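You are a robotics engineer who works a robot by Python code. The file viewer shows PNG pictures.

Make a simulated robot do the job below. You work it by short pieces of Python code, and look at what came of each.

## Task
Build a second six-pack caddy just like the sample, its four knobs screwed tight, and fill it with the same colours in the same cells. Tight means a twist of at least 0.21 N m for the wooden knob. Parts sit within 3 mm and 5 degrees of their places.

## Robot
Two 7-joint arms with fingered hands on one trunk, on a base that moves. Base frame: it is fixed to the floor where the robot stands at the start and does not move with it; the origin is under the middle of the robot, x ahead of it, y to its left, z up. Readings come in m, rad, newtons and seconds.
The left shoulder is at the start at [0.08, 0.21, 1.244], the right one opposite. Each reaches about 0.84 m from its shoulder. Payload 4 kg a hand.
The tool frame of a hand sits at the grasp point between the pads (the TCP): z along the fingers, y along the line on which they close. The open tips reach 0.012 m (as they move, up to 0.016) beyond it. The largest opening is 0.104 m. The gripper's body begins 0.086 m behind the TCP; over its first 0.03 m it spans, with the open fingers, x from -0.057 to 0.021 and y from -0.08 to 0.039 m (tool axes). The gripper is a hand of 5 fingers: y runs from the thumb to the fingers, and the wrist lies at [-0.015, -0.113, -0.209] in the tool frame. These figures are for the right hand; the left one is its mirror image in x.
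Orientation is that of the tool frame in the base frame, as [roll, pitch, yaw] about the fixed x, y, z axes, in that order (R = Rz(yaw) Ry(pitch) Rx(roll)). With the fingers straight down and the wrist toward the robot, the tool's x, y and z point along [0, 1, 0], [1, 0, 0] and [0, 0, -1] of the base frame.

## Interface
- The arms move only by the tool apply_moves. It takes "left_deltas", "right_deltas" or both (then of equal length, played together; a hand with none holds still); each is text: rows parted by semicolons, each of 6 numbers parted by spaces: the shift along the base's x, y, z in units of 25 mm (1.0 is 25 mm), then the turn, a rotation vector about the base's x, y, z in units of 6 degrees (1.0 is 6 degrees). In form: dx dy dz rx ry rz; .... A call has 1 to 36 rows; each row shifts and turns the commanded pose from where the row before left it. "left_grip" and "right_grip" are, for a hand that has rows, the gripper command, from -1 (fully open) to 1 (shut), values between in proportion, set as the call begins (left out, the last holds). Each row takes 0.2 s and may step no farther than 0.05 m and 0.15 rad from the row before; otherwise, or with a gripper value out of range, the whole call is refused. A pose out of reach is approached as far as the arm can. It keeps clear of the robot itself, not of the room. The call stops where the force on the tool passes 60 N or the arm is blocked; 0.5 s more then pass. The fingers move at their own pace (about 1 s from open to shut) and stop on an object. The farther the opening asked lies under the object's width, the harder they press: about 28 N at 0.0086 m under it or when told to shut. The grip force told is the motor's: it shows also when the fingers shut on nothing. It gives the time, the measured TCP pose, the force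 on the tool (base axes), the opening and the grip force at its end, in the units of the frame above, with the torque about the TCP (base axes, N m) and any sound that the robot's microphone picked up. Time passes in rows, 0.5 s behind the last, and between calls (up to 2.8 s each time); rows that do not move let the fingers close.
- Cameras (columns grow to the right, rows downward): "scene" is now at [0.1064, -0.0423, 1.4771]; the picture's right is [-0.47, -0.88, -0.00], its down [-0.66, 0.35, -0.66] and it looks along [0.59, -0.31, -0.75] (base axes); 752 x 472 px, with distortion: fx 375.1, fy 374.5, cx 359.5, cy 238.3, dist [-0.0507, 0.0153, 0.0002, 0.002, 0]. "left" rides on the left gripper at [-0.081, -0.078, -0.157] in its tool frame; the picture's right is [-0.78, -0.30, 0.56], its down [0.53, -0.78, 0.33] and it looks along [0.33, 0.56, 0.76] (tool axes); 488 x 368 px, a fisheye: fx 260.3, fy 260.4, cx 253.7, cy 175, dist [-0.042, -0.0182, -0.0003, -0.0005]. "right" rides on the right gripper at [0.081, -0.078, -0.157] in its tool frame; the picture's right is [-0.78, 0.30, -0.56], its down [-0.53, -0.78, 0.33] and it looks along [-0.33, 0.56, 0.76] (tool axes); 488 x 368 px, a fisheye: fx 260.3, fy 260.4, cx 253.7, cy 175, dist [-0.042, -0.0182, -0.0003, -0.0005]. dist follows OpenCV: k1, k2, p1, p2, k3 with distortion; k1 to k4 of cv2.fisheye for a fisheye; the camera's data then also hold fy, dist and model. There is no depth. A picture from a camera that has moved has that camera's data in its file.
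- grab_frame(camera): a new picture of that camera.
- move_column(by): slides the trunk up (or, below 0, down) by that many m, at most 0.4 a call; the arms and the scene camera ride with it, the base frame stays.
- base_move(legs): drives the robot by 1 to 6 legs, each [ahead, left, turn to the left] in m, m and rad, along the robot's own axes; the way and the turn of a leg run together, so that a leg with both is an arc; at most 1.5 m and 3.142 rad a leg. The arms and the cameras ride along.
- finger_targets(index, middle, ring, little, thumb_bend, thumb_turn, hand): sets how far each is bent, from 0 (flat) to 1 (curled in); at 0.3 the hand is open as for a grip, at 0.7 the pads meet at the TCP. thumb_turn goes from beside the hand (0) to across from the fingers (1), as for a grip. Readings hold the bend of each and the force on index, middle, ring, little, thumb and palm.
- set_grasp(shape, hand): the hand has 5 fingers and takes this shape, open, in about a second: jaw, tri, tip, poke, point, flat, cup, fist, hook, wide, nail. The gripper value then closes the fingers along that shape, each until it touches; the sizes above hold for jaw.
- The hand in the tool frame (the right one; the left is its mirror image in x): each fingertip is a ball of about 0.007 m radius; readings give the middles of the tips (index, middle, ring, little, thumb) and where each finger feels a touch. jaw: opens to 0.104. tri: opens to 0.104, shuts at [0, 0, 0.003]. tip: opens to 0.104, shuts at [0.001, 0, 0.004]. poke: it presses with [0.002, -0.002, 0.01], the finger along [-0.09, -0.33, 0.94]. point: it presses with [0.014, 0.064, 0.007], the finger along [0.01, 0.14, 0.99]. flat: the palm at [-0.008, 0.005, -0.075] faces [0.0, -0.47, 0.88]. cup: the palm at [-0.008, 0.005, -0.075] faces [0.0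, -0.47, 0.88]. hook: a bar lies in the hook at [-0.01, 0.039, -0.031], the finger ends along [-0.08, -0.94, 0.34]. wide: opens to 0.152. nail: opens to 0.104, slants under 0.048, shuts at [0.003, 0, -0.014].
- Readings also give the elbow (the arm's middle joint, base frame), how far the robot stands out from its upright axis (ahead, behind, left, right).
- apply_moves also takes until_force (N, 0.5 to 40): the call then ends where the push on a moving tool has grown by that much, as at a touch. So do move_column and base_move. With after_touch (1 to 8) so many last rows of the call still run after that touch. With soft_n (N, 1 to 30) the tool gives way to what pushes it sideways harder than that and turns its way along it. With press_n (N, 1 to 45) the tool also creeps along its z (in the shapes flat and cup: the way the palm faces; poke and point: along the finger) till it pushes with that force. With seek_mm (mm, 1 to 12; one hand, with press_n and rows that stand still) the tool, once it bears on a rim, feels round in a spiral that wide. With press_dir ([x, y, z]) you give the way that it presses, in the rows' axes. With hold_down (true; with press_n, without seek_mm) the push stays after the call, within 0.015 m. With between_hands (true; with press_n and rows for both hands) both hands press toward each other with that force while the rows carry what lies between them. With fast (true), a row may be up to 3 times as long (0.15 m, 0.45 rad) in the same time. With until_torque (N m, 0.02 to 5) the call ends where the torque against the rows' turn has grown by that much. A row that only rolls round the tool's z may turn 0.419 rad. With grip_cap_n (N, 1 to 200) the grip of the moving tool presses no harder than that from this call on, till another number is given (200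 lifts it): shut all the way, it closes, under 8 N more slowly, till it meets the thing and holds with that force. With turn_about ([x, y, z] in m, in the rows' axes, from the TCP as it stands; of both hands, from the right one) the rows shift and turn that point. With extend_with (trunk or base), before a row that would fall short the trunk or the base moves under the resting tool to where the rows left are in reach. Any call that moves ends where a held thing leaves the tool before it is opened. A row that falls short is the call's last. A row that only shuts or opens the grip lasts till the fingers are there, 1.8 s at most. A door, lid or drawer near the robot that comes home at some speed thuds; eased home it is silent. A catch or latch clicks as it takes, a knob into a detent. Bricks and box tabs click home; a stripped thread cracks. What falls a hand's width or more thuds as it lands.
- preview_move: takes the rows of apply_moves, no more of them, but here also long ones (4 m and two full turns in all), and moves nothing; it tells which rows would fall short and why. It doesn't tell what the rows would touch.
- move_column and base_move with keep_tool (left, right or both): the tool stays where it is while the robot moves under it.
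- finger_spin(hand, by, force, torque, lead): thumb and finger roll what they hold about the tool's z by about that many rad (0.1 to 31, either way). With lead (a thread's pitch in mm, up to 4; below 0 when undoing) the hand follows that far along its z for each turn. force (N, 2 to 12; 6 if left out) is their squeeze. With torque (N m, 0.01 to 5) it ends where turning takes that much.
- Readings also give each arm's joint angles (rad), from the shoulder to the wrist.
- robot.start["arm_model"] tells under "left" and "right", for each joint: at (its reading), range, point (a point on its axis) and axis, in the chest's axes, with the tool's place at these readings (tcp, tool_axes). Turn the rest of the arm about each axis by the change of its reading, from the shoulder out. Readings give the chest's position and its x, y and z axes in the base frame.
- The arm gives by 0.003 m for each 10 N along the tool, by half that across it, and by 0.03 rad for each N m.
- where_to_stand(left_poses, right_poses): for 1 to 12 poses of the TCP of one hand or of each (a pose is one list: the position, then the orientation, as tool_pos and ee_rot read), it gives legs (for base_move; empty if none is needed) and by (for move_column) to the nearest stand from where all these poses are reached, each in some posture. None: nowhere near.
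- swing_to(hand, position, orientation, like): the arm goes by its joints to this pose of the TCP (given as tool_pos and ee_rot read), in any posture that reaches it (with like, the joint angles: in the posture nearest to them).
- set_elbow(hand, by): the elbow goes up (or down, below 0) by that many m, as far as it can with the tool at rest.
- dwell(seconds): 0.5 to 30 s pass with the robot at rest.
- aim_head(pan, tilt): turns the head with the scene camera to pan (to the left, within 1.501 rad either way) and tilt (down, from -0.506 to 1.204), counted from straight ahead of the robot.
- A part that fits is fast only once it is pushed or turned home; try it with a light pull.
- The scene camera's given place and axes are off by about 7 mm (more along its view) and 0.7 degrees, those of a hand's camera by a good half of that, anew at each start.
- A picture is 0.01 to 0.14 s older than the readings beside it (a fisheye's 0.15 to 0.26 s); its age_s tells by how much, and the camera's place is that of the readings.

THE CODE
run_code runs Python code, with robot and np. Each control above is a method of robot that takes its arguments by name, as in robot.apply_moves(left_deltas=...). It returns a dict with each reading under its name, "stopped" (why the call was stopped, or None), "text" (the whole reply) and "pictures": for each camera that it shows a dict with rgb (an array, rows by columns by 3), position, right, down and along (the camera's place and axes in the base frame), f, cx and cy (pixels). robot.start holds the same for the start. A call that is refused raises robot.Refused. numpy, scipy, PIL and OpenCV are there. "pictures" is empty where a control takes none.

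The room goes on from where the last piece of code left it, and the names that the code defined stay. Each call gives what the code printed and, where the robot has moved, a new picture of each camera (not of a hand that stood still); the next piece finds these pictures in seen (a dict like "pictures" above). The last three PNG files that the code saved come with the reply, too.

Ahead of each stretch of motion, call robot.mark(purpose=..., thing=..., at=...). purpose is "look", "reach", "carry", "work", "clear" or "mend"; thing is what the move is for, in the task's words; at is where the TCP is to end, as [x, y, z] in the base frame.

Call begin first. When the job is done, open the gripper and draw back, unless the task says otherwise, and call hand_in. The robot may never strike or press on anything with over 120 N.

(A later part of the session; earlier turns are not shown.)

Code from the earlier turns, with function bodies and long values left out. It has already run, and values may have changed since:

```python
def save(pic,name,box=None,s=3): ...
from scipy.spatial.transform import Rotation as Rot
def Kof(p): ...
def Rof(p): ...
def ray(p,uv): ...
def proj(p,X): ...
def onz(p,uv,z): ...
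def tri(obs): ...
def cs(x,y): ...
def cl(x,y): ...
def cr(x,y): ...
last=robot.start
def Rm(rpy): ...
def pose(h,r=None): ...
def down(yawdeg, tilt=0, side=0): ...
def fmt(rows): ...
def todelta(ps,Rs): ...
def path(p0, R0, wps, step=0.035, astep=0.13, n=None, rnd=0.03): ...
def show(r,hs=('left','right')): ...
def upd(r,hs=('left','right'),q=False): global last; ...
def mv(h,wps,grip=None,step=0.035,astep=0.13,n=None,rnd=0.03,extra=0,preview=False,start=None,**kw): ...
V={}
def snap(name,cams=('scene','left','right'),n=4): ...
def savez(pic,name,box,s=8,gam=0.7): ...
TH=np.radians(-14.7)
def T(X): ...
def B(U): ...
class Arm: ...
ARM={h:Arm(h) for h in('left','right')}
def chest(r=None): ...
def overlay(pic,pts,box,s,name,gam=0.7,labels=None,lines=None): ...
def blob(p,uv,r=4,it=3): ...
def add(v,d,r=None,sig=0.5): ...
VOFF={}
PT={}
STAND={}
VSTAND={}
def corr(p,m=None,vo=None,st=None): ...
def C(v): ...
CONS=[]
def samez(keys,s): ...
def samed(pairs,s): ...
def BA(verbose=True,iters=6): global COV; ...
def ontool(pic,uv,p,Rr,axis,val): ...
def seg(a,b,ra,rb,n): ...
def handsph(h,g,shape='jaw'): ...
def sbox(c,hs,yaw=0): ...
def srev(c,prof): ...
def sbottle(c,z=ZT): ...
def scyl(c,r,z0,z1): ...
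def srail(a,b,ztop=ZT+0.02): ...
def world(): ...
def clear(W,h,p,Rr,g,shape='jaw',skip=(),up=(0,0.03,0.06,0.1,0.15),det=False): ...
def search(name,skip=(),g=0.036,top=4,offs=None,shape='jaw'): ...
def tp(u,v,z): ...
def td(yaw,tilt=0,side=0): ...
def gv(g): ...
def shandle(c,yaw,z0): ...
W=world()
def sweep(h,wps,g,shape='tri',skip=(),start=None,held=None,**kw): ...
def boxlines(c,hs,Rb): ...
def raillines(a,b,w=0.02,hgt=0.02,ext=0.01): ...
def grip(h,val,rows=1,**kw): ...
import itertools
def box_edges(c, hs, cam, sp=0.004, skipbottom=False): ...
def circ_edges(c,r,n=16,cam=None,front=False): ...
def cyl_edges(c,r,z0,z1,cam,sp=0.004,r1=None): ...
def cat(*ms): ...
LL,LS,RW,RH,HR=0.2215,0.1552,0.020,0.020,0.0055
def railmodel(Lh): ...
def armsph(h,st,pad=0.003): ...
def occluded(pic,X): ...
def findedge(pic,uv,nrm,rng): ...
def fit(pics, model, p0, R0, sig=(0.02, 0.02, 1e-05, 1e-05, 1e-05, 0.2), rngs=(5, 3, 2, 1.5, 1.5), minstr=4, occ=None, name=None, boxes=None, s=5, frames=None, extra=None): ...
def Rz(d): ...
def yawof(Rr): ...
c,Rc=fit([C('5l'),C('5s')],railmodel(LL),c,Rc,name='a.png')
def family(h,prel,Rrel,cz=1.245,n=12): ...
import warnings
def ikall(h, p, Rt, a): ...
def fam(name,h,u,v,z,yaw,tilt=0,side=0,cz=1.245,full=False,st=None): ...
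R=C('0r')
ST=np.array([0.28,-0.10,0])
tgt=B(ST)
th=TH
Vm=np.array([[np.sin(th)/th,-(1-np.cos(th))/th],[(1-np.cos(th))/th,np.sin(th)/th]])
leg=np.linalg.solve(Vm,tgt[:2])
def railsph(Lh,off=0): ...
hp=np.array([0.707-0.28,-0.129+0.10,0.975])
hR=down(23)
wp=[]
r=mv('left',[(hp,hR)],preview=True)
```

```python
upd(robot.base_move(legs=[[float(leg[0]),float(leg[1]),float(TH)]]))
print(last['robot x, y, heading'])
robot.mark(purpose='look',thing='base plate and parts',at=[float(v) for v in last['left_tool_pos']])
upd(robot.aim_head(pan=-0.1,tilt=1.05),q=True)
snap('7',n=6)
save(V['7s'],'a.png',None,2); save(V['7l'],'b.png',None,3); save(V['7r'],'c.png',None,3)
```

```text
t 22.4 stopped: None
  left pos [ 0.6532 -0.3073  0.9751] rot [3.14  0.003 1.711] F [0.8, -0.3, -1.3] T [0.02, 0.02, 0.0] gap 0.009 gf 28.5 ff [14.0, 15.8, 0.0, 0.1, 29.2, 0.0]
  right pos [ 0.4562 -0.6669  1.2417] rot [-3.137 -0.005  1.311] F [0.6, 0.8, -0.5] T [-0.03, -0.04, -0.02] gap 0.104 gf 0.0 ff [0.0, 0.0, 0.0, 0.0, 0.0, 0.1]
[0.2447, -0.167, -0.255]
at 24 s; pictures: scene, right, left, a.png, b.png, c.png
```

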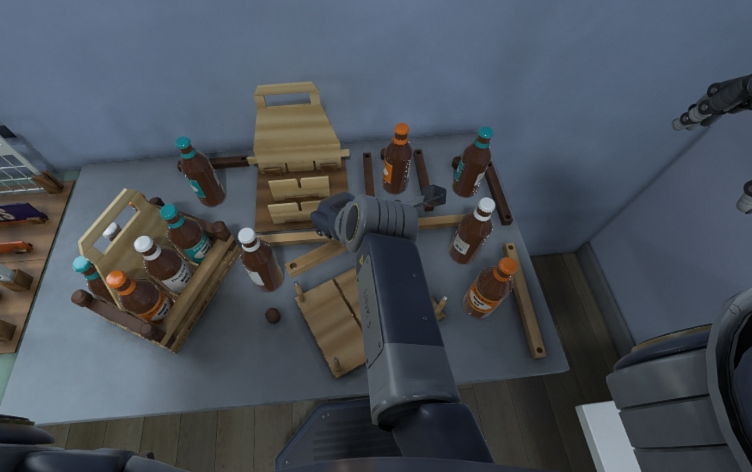

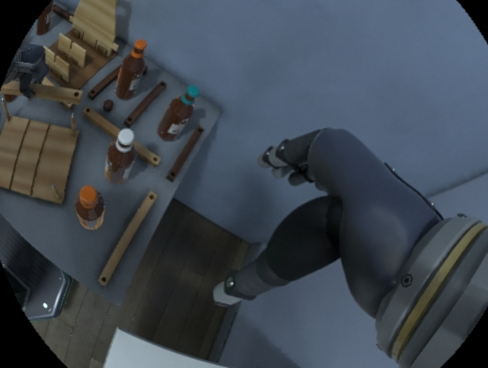

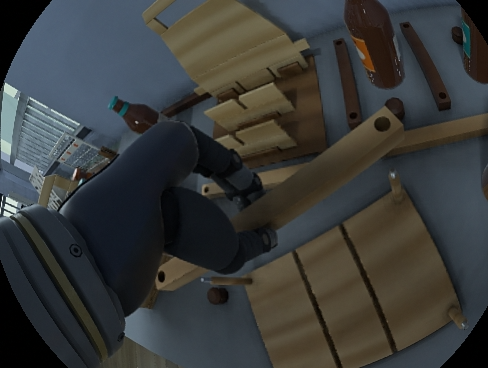

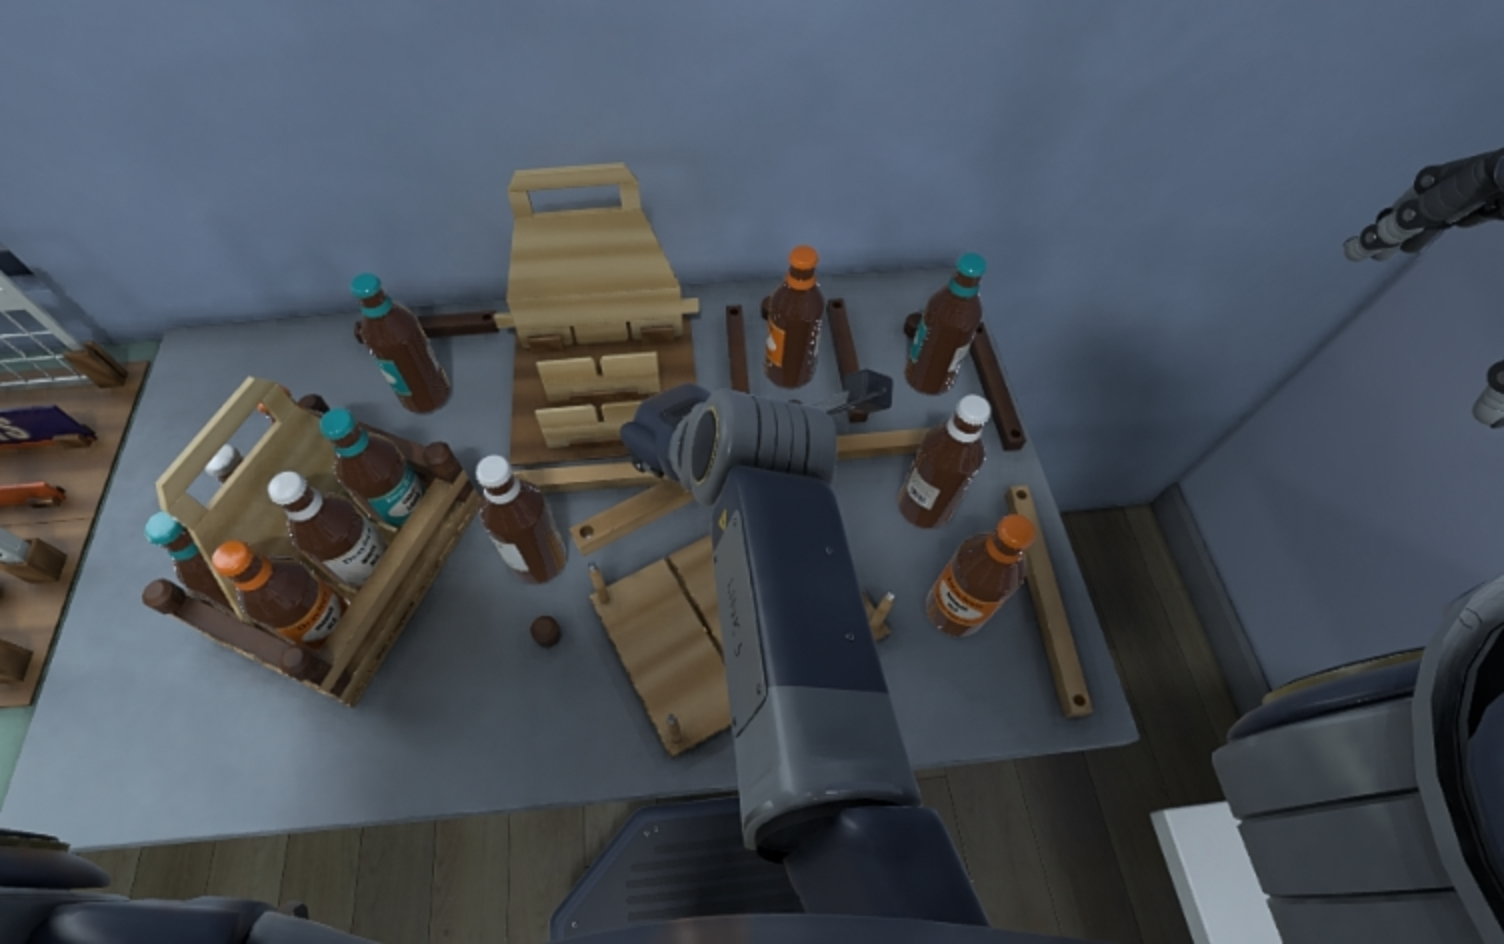

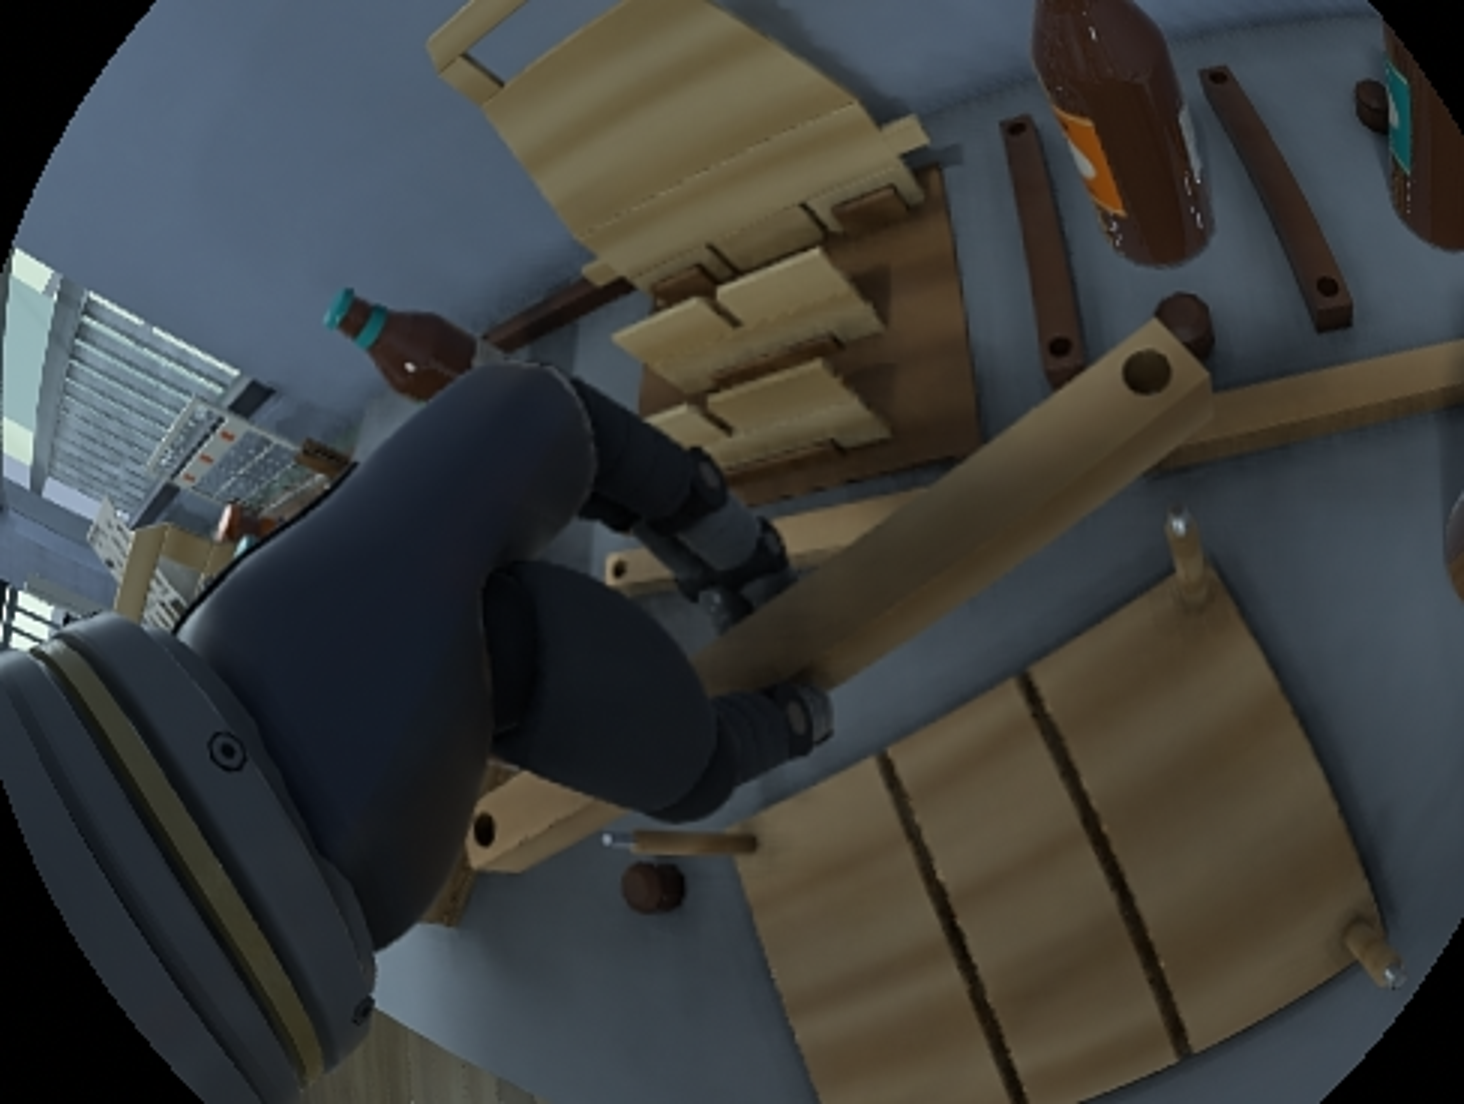

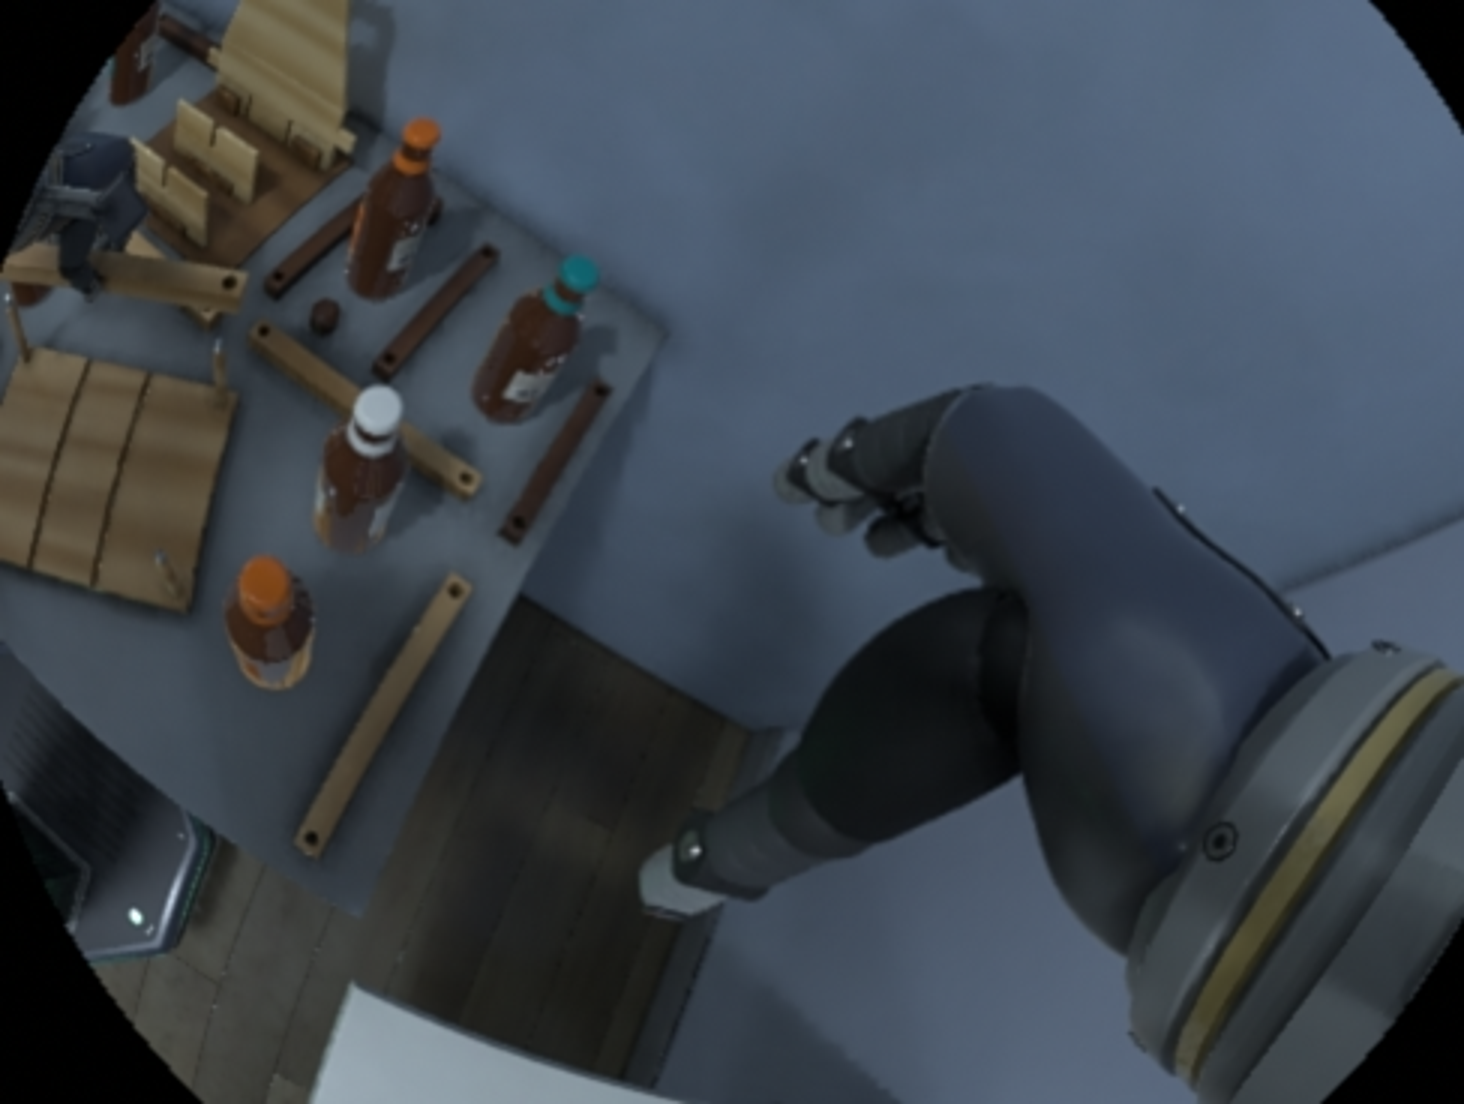

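```python
for v in('7s','7l','7r'): VSTAND[v]=1
f3=lambda x,y:((x+.5)/3-.5,(y+.5)/3-.5); f2=lambda x,y:((x+.5)/2-.5,(y+.5)/2-.5)
add('7s',{'DR2b':f2(733,311),'DR3b':f2(836,304),'DR4f':f2(1015,434),'LR4b':f2(1020,493),'LR4f':f2(1078,700),'DR1r':f2(490,316)},3)
add('7l',{'DR2b':f3(1016,127),'DR2f':f3(1058,346),'DR3b':f3(1216,75),'DR3f':f3(1327,286),'LR2l':f3(619,568)},4.5)
add('7r',{'DR2f':f3(276,281),'DR3f':f3(387,357),'DR3b':f3(489,252),'DR4f':f3(518,521),'DR4b':f3(601,389),'LR3l':f3(263,330),'LR3r':f3(466,477),'LR4b':f3(455,590),'LR4f':f3(311,837)},3)
add('7s',{'bO1':f2(803,255),'bT1':f2(971,263),'bW1':f2(974,408),'bO2':f2(1016,530),'bW2':f2(493,469),'bT2':f2(366,283)},sig=0.8)
add('7r',{'bO1':f3(422,131),'bT1':f3(579,270),'bW1':f3(377,408),'bO2':f3(264,579)},sig=0.8)
def auto(v,keys,r):
    p=C(v); add(v,{k:proj(p,PT[k]) for k in keys},r)
auto('6s',['LR2r','LR3l','LR4f','DR2f','DR2b','DR3f','DR3b','DR1r'],2.5)
auto('6r',['LR4f','LR4b','LR2r','DR3f'],2.2)
auto('6l',['LR2r'],3)
BA()
for k in sorted(PT): print(k,T(PT[k]),np.round(COV[k]*1000,1))
overlay(C('7l'),[PT[k] for k in('tB','tC','tD','k1','k2')],(190,150,488,345),5,'a.png',gam=0.55)
overlay(C('7s'),[PT[k] for k in('tA','tB','tC','tD','k1','k2')],(250,220,470,390),6,'b.png',gam=0.55)
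overlay(C('7r'),[PT[k] for k in('tA','tB','tC','tD','k1','k2')],(0,60,140,220),8,'c.png',gam=0.55)
```

```text
moved 7s DR1r (244.75, 157.75) [242.9305 158.0413]
moved 7r DR2f (91.66666666666667, 93.33333333333333) [92.2139 91.6089]
moved 6l LR2r [462.6025  18.7168] [460.4095  17.5328]
0l rms 0.21 [] voff [-0.2  0.2 -0.2  0.4 -1.7 -1.2]
0r rms 0.37 [] voff [-0.  -0.   0.1  0.2  0.2 -1.5]
0s rms 0.09 [] voff [-0.1 -0.1  0.   0.1  0.1 -0. ]
1l rms 0.16 [] voff [ 0.1 -0.4  0.1  0.7  0.7  0.2]
1s rms 0.21 [] voff [ 0.2  0.2 -0.   0.3 -0.2  0.4]
2l rms 0.20 [] voff [-0.2  0.3  0.1 -0.9 -1.   0.4]
2s rms 0.10 [] voff [ 0.  -0.1  0.   0.  -0.   0.2]
6l rms 0.14 [] voff [ 0.3  0.3 -0.2 -0.3  2.   2.7]
6r rms 0.13 [] voff [-0.1 -0.   0.   0.3 -1.   0.6]
6s rms 0.07 [] voff [-0.  -0.1  0.1  0.1  0.2 -0.9]
7l rms 0.09 [] voff [ 0.  -0.2  0.1 -0.2 -0.2 -1.5]
7r rms 0.17 [] voff [ 0.1  0.1 -0.2 -0.6  0.4 -0.6]
7s rms 0.21 [] voff [-0.1  0.2 -0.2 -0.5  0.1  0.5]
scene [ 0.4  1.4 -0.3  0.5  6.1  1.7] +- [2.  1.9 2.4 1.7 2.2 2.1]
left [-0.6  4.5  2.5 -2.1 -1.4  3.7] +- [1.6 1.5 2.1 2.3 2.1 2.2]
right [ 0.6 -0.8 -3.7 -0.6 -3.  -9.5] +- [1.7 1.7 2.2 2.4 2.1 2.5]
stands {0: array([-0.0003,  0.0006, -0.0021])}
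DR1r [1.0441 0.1086 0.8393] [2.3 1.9 2.7]
DR2b [ 1.0191 -0.1993  0.8393] [1.9 1.7 2.7]
DR2f [ 0.8649 -0.1911  0.8393] [1.6 1.5 2.7]
DR3b [ 1.0168 -0.3288  0.8393] [1.9 1.8 2.7]
DR3f [ 0.8625 -0.3251  0.8393] [1.6 1.6 2.7]
DR4b [ 0.9598 -0.4962  0.8393] [2.  2.1 2.7]
DR4f [ 0.8054 -0.4946  0.8393] [1.7 1.9 2.7]
LR1l [0.5112 0.2805 0.8393] [2.1 2.3 2.7]
LR1r [0.508  0.0599 0.8393] [1.8 1.9 2.6]
LR2l [0.8055 0.0625 0.8393] [1.8 1.8 2.7]
LR2r [ 0.8021 -0.1581  0.8393] [1.6 1.6 2.7]
LR3l [ 0.8146 -0.2181  0.8392] [1.6 1.6 2.7]
LR3r [ 0.8124 -0.4386  0.8393] [1.8 1.7 2.7]
LR4b [ 0.7276 -0.4775  0.8393] [1.7 1.8 2.7]
LR4f [ 0.5075 -0.4647  0.8393] [1.8 1.8 2.7]
bO1 [ 0.9341 -0.2564  1.0079] [2.4 1.8 2.6]
bO2 [ 0.6154 -0.3763  1.0079] [1.8 1.8 2.6]
bT1 [ 0.907  -0.4222  1.0079] [2.3 2.  2.6]
bT2 [0.9448 0.1785 1.0079] [3.2 2.2 2.6]
bW1 [ 0.734  -0.3748  1.0079] [1.9 1.8 2.6]
bW2 [0.7165 0.042  1.0079] [2.2 1.9 2.6]
k1 [0.635  0.0335 0.8365] [2.2 1.9 3.2]
k2 [ 0.8667 -0.2499  0.8365] [2.9 2.2 3.2]
tA [ 0.5177 -0.0858  0.9213] [1.9 1.8 2.7]
tB [ 0.6599 -0.0256  0.9214] [2.  1.8 2.7]
tC [ 0.7459 -0.2287  0.9213] [1.9 1.6 2.7]
tD [ 0.6037 -0.2889  0.9213] [1.9 1.7 2.7]
at 24 s; pictures: a.png, b.png, c.png
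```

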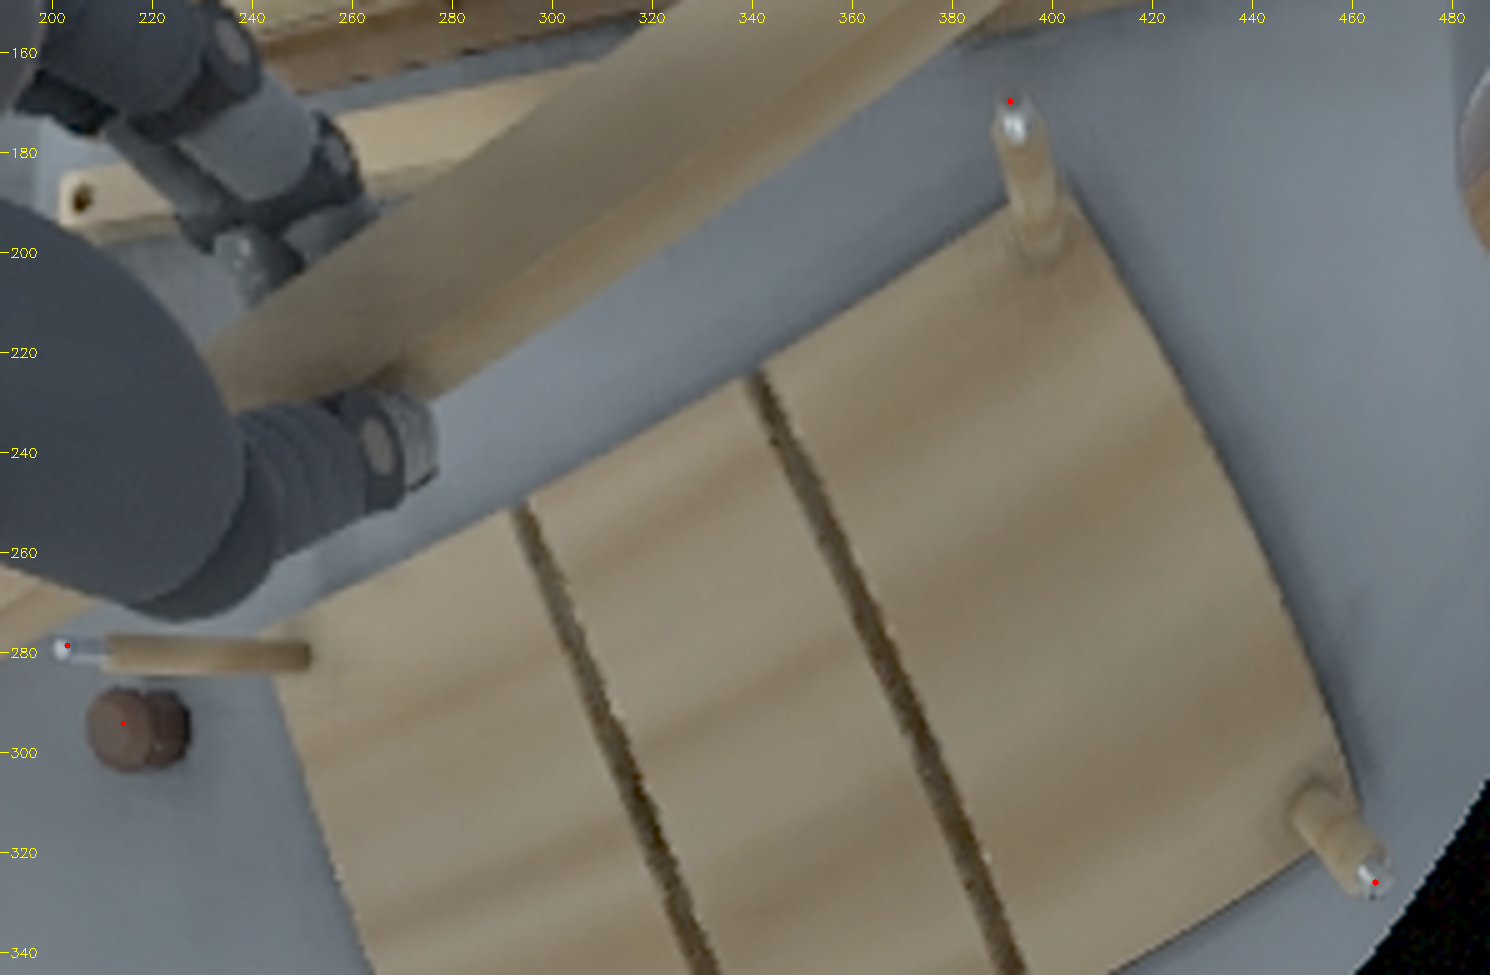

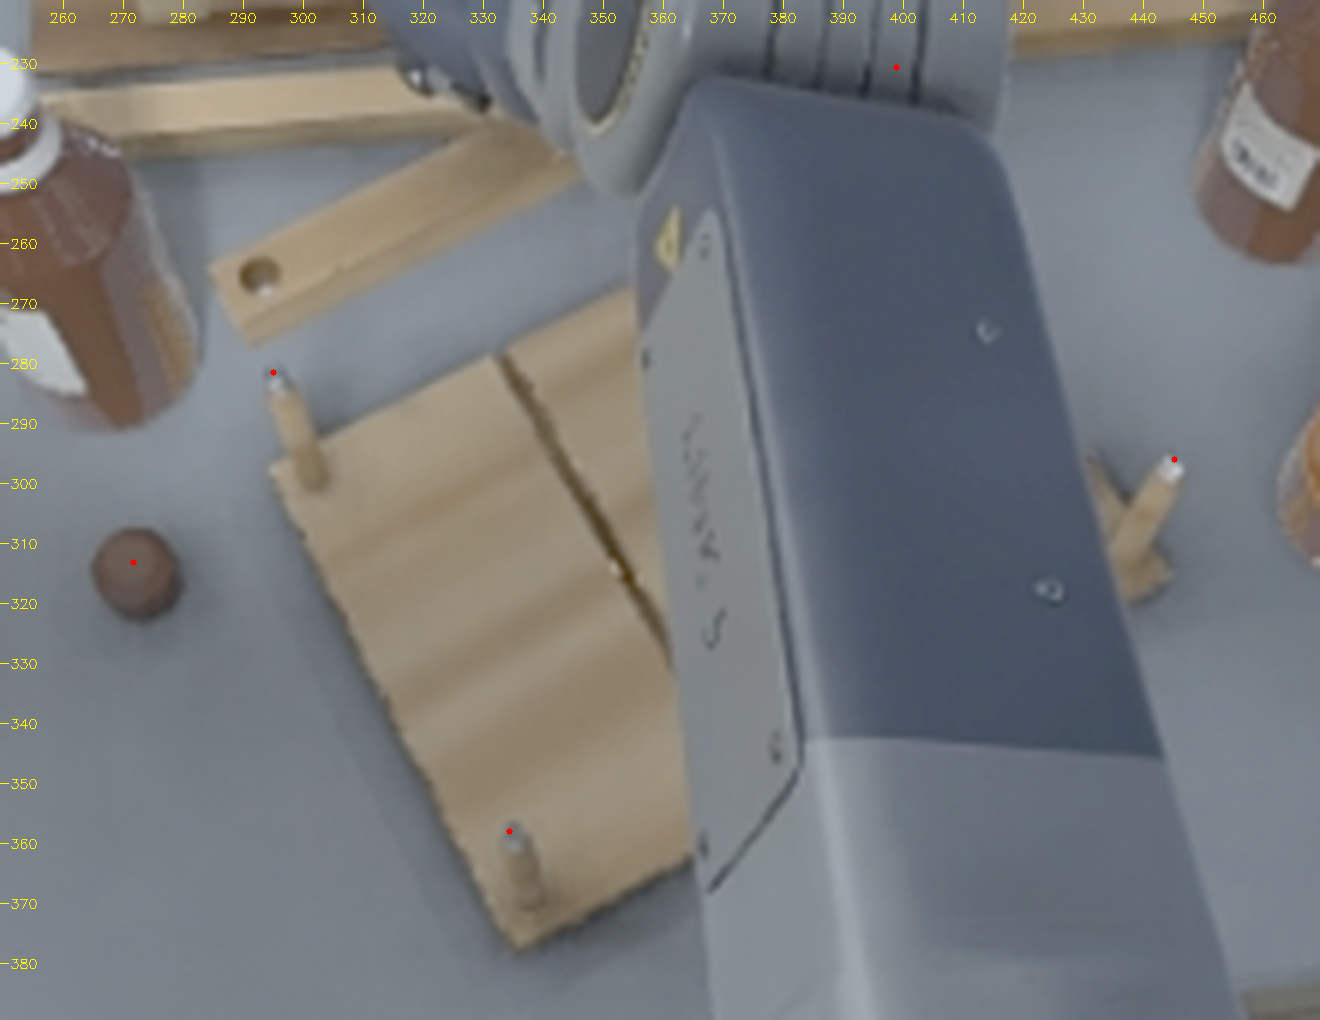

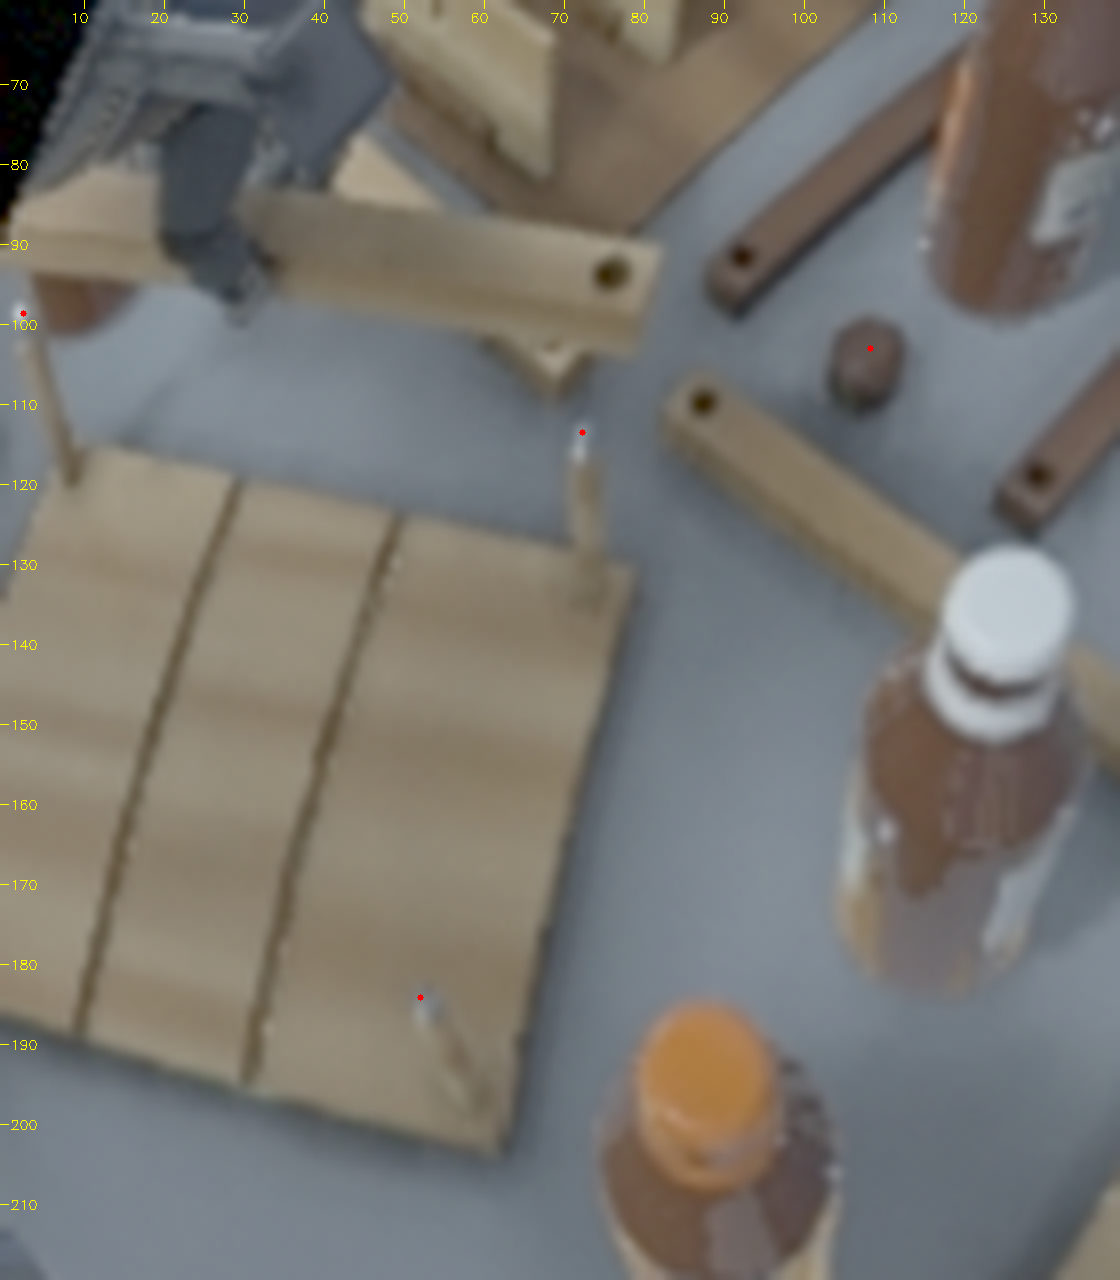

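```python
add('7l',{'tB':(202,279.3),'tC':(392.2,171.6),'tD':(465,325.5),'k1':(213.8,295.4)},sig=0.6)
add('7s',{'tB':(295.2,282),'tA':(334.8,358),'tD':(445.2,296.6),'k1':(271.6,313.5)},sig=0.6)
add('7r',{'tB':(2,98.3),'tC':(72.3,113.3),'tD':(52.4,184.6),'k2':(108.3,103)},sig=0.7)
add('7l',{'h7r':f3(1147,372)},10); add('7l',{'h7l':f3(484,829)},6); add('7r',{'h7r':(76,93.6)},3.5); add('7s',{'h7l':(292.7,265)},5)
add('6l',{'h6r':(379,120)},10); add('6l',{'h6l':(162,279)},6); add('6s',{'h6l':(211,400)},5); add('6r',{'h6r':(76,93.6)},3.5)
CONS[4]=samed([('LR1l','LR1r'),('LR2l','LR2r'),('LR3l','LR3r'),('LR4f','LR4b'),('tA','tD'),('tB','tC'),('h7l','h7r'),('h6l','h6r')],0.0003)
BA()
LL=np.linalg.norm(PT['tA']-PT['tD']);LS=np.linalg.norm(PT['tA']-PT['tB']);print(LL,LS)
for n in '67':
    p,Rr=pose('left',V[n+'l']['state']); print([Rr.inv().apply(PT['h'+n+s]-p) for s in 'rl'])
print(last['left_touch'],last['left_fingertips'])
def fitq(pics,model,q0,qs,p0,R0,sig=(.02,.02,1e-5,1e-5,1e-5,.2),rngs=(3,2,1.5,1.2,1.2),minstr=4,occ=None):
    q0=np.array(q0,float); x=np.zeros(6+len(q0)); sg=np.r_[sig,qs]
    def ps(x): return p0+R0.apply(x[:3]),R0*Rot.from_rotvec(x[3:6])
    for rng in rngs:
        D=[]; xq=x[6:].copy()
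        for pic in pics:
            p,Rr=ps(x); cam=Rr.inv().apply(pic['position']-p); P,Tn=model(cam,q0+xq); dP=[]
            for k in range(len(q0)):
                P2=model(cam,q0+xq+np.eye(len(q0))[k]*1e-8)[0]; dP.append((P2-P)/1e-8 if P2.shape==P.shape else np.zeros_like(P))
            dP=np.array(dP); X=p+Rr.apply(P); uv=proj(pic,X); t=proj(pic,X+Rr.apply(Tn)*1e-3)-uv
            t/=np.linalg.norm(t,axis=1,keepdims=True)+1e-12; n=np.c_[-t[:,1],t[:,0]]; H_,W_=pic['rgb'].shape[:2]
            ok=(uv[:,0]>3)&(uv[:,0]<W_-4)&(uv[:,1]>3)&(uv[:,1]<H_-4)&~occluded(pic,X)&((X-pic['position'])@pic['along']>0.02)
            if pic['model']=='fisheye': ok&=np.hypot(uv[:,0]-pic['cx'],uv[:,1]-pic['cy'])<255
            if occ: ok&=~occ(pic,X)
            o,st=findedge(pic,uv,n,rng); ok&=st>minstr
            if ok.any(): D.append((pic,P[ok],dP[:,ok],(uv+o[:,None]*n)[ok],n[ok],np.minimum(st[ok],20)/20))
        def res(x):
            p,Rr=ps(x); return np.concatenate([((proj(pic,p+Rr.apply(P+np.tensordot(x[6:]-xq,dP,1)))-m)*n).sum(1) for pic,P,dP,m,n,w in D])
        w0=np.concatenate([d[5] for d in D])
        for it in range(5):
            e=res(x); J=np.stack([(res(x+np.eye(len(x))[k]*1e-6)-e)/1e-6 for k in range(len(x))],1); w=w0/(1+(e/max(0.35,rng*0.25))**2)/0.7**2
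            H=J.T@(J*w[:,None])+np.diag(1/sg**2); x=x-np.linalg.solve(H,J.T@(w*e)+x/sg**2)
    sd=np.sqrt(np.diag(np.linalg.inv(H))); print('dx',np.round(x[:3]*1e3,1),np.round(np.degrees(x[3:6]),2),'q',np.round((q0+x[6:])*1e3,1),'+-',np.round(sd[6:]*1e3,1),'med',np.median(np.abs(res(x))).round(2),len(e))
    return (*ps(x),q0+x[6:])
# plate frame: origin middle of the top face, x along the short side (away from robot), y along the long side (left)
def platemodel(cam,q):
    hx,hy,th,px,py,pr,ph,sr,sh,gy,gw=q; ms=[box_edges([0,0,-th/2],[hx,hy,th/2],cam,0.005)]
    for sx,sy in itertools.product([-1,1],repeat=2):
        c=[sx*px,sy*py]; ms+=[cyl_edges(c,pr,0.004,ph,cam,0.005),cyl_edges(c,sr,ph+0.002,sh,cam,0.004),circ_edges([*c,0],pr,12,cam,True)]
    for s in(-1,1):
        for e in(-1,1): ms.append(([np.array([x,s*gy+e*gw/2,0]) for x in np.arange(-0.075,0.08,0.008)],[np.array([1.,0,0])]*20))
    return cat(*ms)
pc=np.mean([PT[k] for k in('tA','tB','tC','tD')],0); pc[2]=0.829; e=PT['tB']-PT['tA']+PT['tC']-PT['tD']; pR=Rz(np.degrees(np.arctan2(e[1],e[0])))
def CS(v): return corr(V[v],None,VOFF.get(v),STAND.get(VSTAND.get(v,0)))
pc,pR,PQ=fitq([CS(v) for v in('7l','7s','7r','0l','1s','0r','2l','6l')],platemodel,[LS/2+.012,LL/2+.012,.01,LS/2,LL/2,.0045,.078,.003,.092,.034,.005],[.003]*11,pc,pR,sig=(.02,.02,.005,1e-5,1e-5,.2))
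print(pc,yawof(pR))
fit([C('7l')],lambda cam:platemodel(cam,PQ),pc,pR,name='a.png',rngs=(2,1.5,1.2));
```

```text
moved 6s h6l (211, 400) [209.5029 400.6541]
0l rms 0.24 [] voff [-0.1  0.3 -0.2  0.6 -2.1 -2. ]
0r rms 0.38 [] voff [ 0.  -0.1  0.1  0.2  0.1 -1.1]
0s rms 0.09 [] voff [-0.1 -0.2 -0.1  0.1 -0.   0.3]
1l rms 0.19 [] voff [-0.  -0.4  0.1  1.2 -0.2 -0.6]
1s rms 0.20 [] voff [ 0.1  0.   0.1  0.2 -0.2  0.4]
2l rms 0.22 [] voff [-0.2  0.4  0.1 -1.  -0.7  0.6]
2s rms 0.11 [] voff [ 0.  -0.2  0.   0.1 -0.1  0.3]
6l rms 0.10 [] voff [ 0.4  0.2 -0.2 -0.9  2.1  2.9]
6r rms 0.14 [] voff [-0.1  0.1  0.1  0.5 -1.   0. ]
6s rms 0.10 [] voff [-0.3 -0.3  0.  -0.1  0.3 -0.8]
7l rms 0.37 [] voff [-0.1 -0.4  0.2 -0.5  1.1  0. ]
7r rms 0.21 [] voff [ 0.1  0.  -0.3 -0.9  0.6 -0.4]
7s rms 0.31 [] voff [ 0.3  0.8  0.  -0.2  0.2 -0.1]
scene [0.4 2.5 0.7 1.4 7.4 1.9] +- [1.8 1.8 2.3 1.6 2.1 2.1]
left [-0.5  3.4  2.5 -3.6  0.9  5.4] +- [1.6 1.3 2.  2.1 1.9 2. ]
right [ 0.3  0.2 -3.2 -0.8 -1.9 -9.2] +- [1.6 1.6 2.1 2.2 2.  2.4]
stands {0: array([-0.0005,  0.0005, -0.0021])}
0.22051400699657206 0.15419550205755275
[array([-0.1112,  0.0072, -0.0045]), array([ 0.1086, -0.0102, -0.0063])]
[array([-0.1098,  0.0049, -0.0036]), array([ 0.1104, -0.0074, -0.0094])]
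[[-0.0082, 0.0081, 0.0046], [0.0048, 0.0063, 0.003], None, None, [0.0, -0.0131, 0.0031]] [[-0.0085, 0.0113, 0.0041], [0.006, 0.0112, 0.0032], [0.0245, -0.0041, -0.0656], [0.0373, -0.0048, -0.0697], [-0.0008, -0.017, 0.0026]]
dx [-0.  -0.2  1.6] [ 0.    0.   -0.02] q [ 89.3 121.6   7.8  77.2 110.    4.9  78.    2.6  92.   34.    6.4] +- [0.1 0.1 0.4 0.1 0.1 0.1 3.  0.2 3.  0.1 0.2] med 0.23 2523
[ 0.5704 -0.3136  0.8306] 8.269666383125974
fit dx [0.  0.3 0. ] deg [ 0.   -0.   -0.08] +- [0.11 0.09 0.01 0.   0.   0.05] [(305, 0.24)]
at 24 s; pictures: a.png
```

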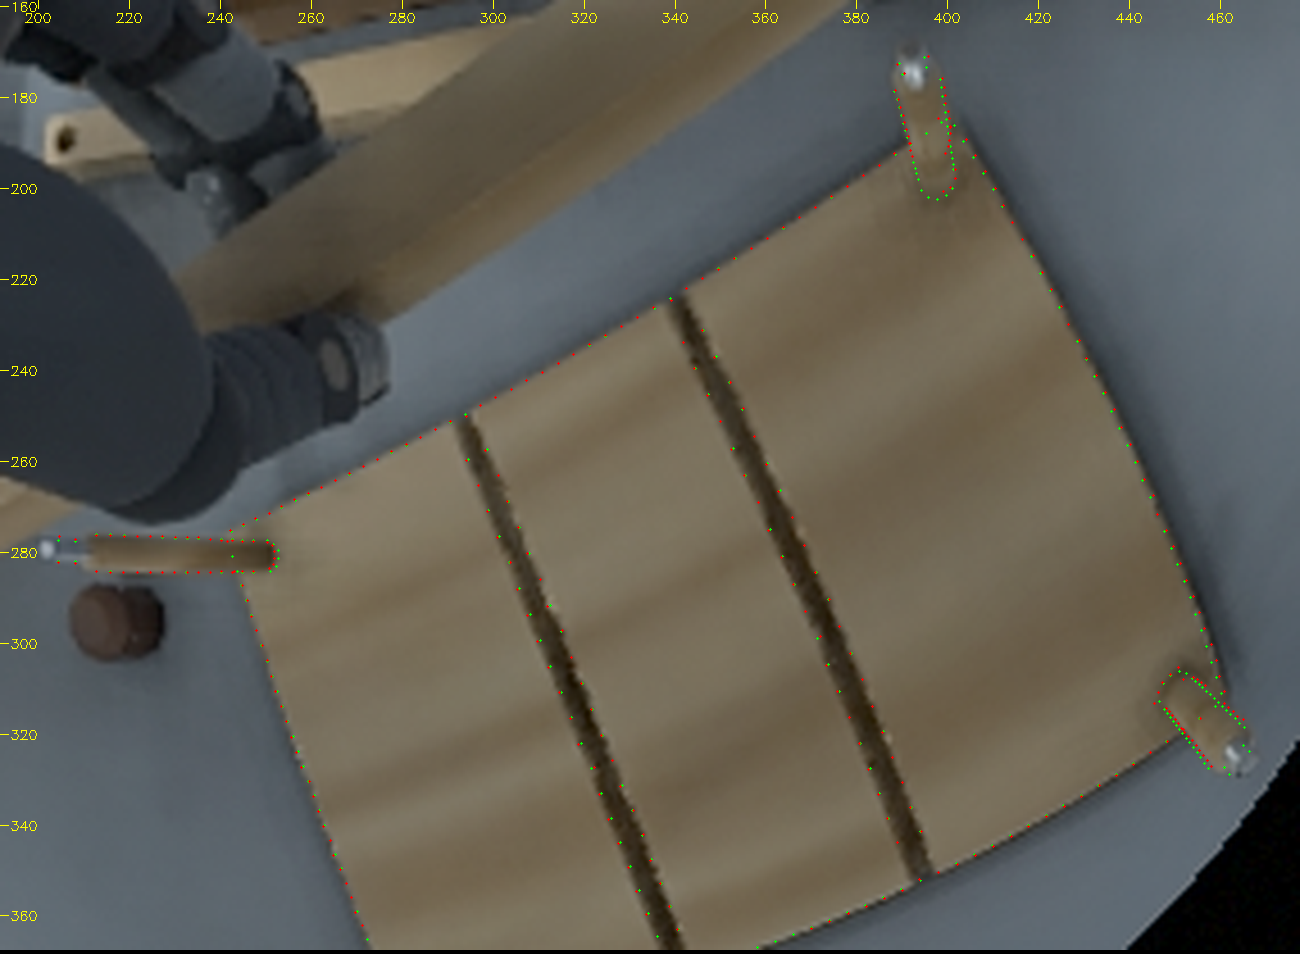

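```python
LL,LS=0.2202,0.1543
def frame2(a,b,up=np.array([0,0,1.])):
    e=(b-a)/np.linalg.norm(b-a); y=np.cross(up,e);y/=np.linalg.norm(y); return (a+b)/2,Rot.from_matrix(np.c_[e,y,np.cross(e,y)])
def railq(Lh): return lambda cam,q: cat(box_edges([0,0,-q[1]/2],[Lh/2+q[2],q[0]/2,q[1]/2],cam),circ_edges([Lh/2,0,0],q[3]),circ_edges([-Lh/2,0,0],q[3]))
c4,R4=frame2(PT['DR3f'],PT['DR3b']); fitq([C('7l'),C('7s'),C('7r')],railq(LS),[.02,.02,.01,.0055],[.002]*4,c4,R4)
c4,R4=frame2(PT['LR4f'],PT['LR4b']); fitq([C('7s'),C('7r'),CS('1s')],railq(LL),[.02,.02,.01,.0055],[.002]*4,c4,R4)
fitq([CS('5l'),CS('5s')],railq(LL),[.02,.02,.01,.0055],[.002]*4,np.r_[c[0]-0.003,c[1],PT['LR4f'][2]],Rc,rngs=(5,3,2,1.5,1.2,1.2))
print(PT['LR4f'][2])
c7,R7=frame2(PT['h7r'],PT['h7l'])
c7,R7=fit([C('7l'),C('7s'),C('7r')],railmodel(LL),c7,R7,sig=(.003,.003,.003,.2,.03,.03),name='a.png',minstr=2.5,rngs=(4,3,2,1.5,1.5))
def ang(Rr): return np.round(np.degrees(Rr.as_euler('xyz')),2)
print(c7,ang(R7))
```

```text
dx [ 0.1 -0.4 -0. ] [-0.   -0.    0.09] q [19.7 20.5 10.3  5.5] +- [0.3 0.8 0.4 0.2] med 0.12 420
dx [ 0.3  0.2 -0. ] [-0.   -0.    0.11] q [20.1 19.1 11.   4.9] +- [0.2 0.5 0.4 0.2] med 0.16 643
dx [ 1.6 -0.5  0. ] [-0.   0.  -0.2] q [19.7 20.  10.8  5.7] +- [0.2 0.4 0.3 0.1] med 0.21 210
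0.8386224575604321
fit dx [-0.4 -0.7 -0.9] deg [-0.24  0.85 -0.29] +- [0.21 0.51 0.95 0.6  0.53 0.26] [(119, 0.17), (95, 0.21), (125, 0.19)]
[ 0.6524 -0.3073  0.9808] [ -0.24  -0.48 100.96]
at 24 s; pictures: a.png
```

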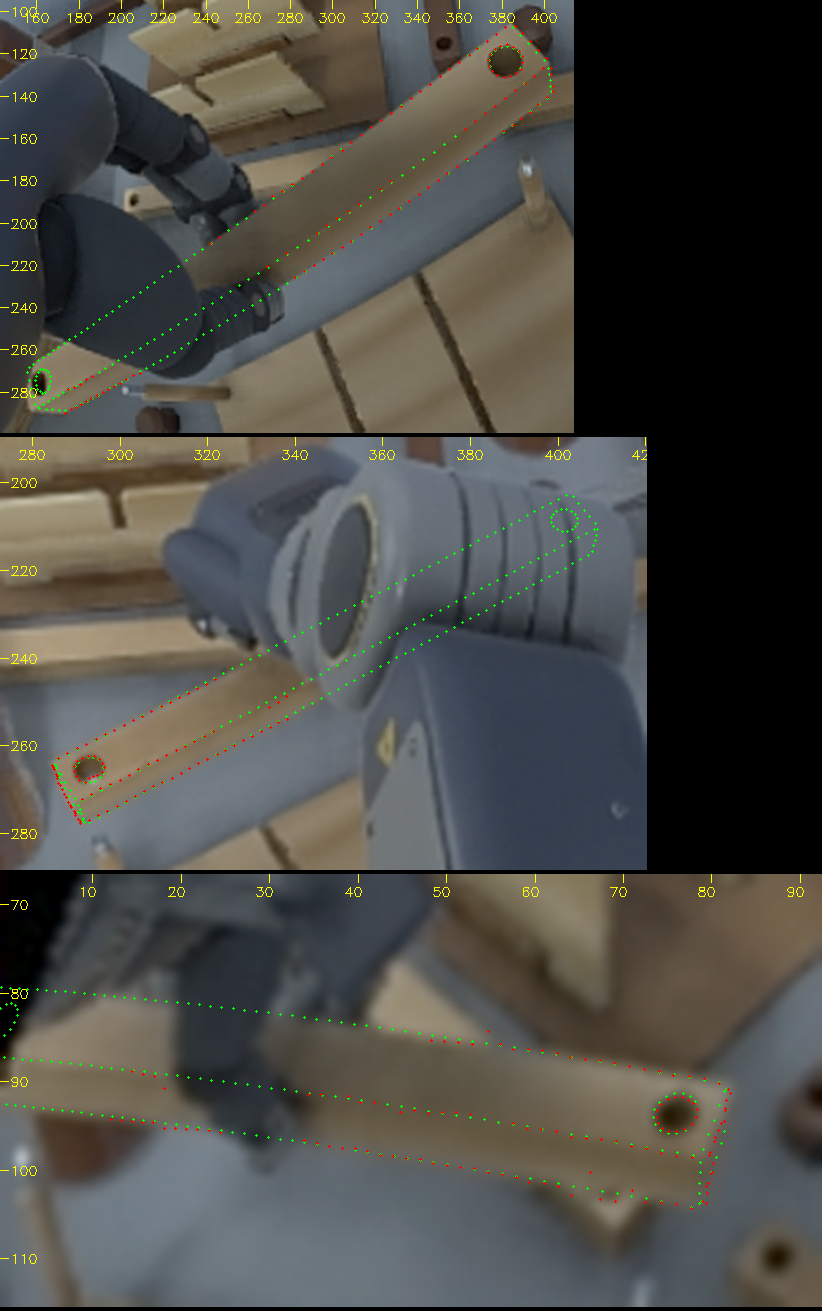

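```python
def railmodel(Lh): return lambda cam: cat(box_edges([0,0,-RH/2],[Lh/2+0.0107,RW/2,RH/2],cam),circ_edges([Lh/2,0,0],HR),circ_edges([-Lh/2,0,0],HR))
def inhand(h,c,Rc,st=None):
    p,Rr=pose(h,st); return Rr.inv().apply(c-p),Rr.inv()*Rc
def toolfor(G,c,Rc):
    Rr=Rc*G[1].inv(); return c-Rr.apply(G[0]),Rr
def objat(h,G,st=None):
    p,Rr=pose(h,st); return p+Rr.apply(G[0]),Rr*G[1]
PX,PY=0.0772,0.1101
def slot(which,ztop):
    o,y={'far':([PX,0],90),'near':([-PX,0],90),'left':([0,PY],0),'right':([0,-PY],0)}[which]
    c=pc+pR.apply([*o,0]); c[2]=ztop; return c,pR*Rz(y)
G=inhand('left',c7,R7)
mv('left',[toolfor(G,*slot('far',0.9465))],step=0.015); print(last['left_joint angles'],last['left_elbow'],last['left_fingertips'])
def measure(tag,h,G,Lh,which,cams=('scene','left','right'),name='a.png',sig=(.003,.003,.003,.05,.03,.03),pl=True):
    global pc,pR
    snap(tag,cams); pics=[C(tag+c[0]) for c in cams]
    c,Rc=fit(pics,railmodel(Lh),*objat(h,G),sig=sig,name=name,minstr=2.5,rngs=(4,3,2,1.5,1.5))
    def occ(pic,X): return boxocc(pic,X,c+Rc.apply([0,0,-0.01]),Rc,[Lh/2+0.013,0.012,0.012])
    if pl: pc,pR=fit(pics,lambda cam:platemodel(cam,PQ),pc,pR,rngs=(3,2,1.5,1.2),occ=occ,name='b.png')
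    t,Rt=slot(which,c[2])
    if Rt.apply([1,0,0])@Rc.apply([1,0,0])<0: Rt=Rt*Rz(180)
    print('rail',c,ang(Rc),'plate',pc,round(yawof(pR),2))
    for s in(1,-1): print(' hole bottom vs post (along,across,z)',np.round(Rt.inv().apply(c+Rc.apply([s*Lh/2,0,-0.02])-t-Rt.apply([s*Lh/2,0,0]))[:2]*1000,1),round((c+Rc.apply([s*Lh/2,0,-0.02]))[2],4))
    return inhand(h,c,Rc),Rt
def boxocc(pic,X,c,Rc,hs):
    o=Rc.inv().apply(pic['position']-c); d=Rc.inv().apply(X-pic['position']); hs=np.array(hs)
    t1=(-hs-o)/d;t2=(hs-o)/d; lo=np.minimum(t1,t2).max(1); hi=np.maximum(t1,t2).min(1); return (lo<hi)&(lo<0.995)&(hi>0)
G,Rt=measure('8','left',G,LL,'far')
savez(V['8l'],'c.png',(140,90,430,310),5,0.55)
```

```text
t 24.7 stopped: None
  left pos [ 0.6459 -0.3003  0.9404] rot [3.138 0.011 1.667] F [0.4, -0.5, -0.2] T [0.03, -0.01, 0.0] gap 0.0093 gf 27.9 ff [15.2, 13.1, 0.1, 0.0, 28.2, 0.0]
[-1.735, 1.204, 1.899, 1.618, -1.491, -0.686, 0.545] [0.2456, -0.2378, 1.2269] [[-0.0072, 0.0125, 0.0049], [0.0098, 0.012, 0.0021], [0.0245, -0.0041, -0.0656], [0.0373, -0.0048, -0.0697], [-0.0006, -0.0167, 0.0035]]
fit dx [ 0.5 -1.3 -0.6] deg [ 0.39 -0.77 -1.74] +- [0.24 0.83 1.63 1.11 0.81 0.4 ] [(93, 0.11), (35, 0.91), (98, 1.02)]
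fit dx [-0.2  0.4  0. ] deg [-0.    0.   -0.15] +- [0.14 0.08 0.01 0.   0.   0.06] [(197, 0.27), (223, 0.49), (338, 0.23)]
rail [ 0.6466 -0.2997  0.9454] [ 0.07 -0.79 96.7 ] plate [ 0.5702 -0.3132  0.8306] 8.12
 hole bottom vs post (along,across,z) [ 2.8 -3. ] 0.9269
 hole bottom vs post (along,across,z) [2.9 2.4] 0.9239
at 25 s; pictures: scene, left, a.png, b.png, c.png
```

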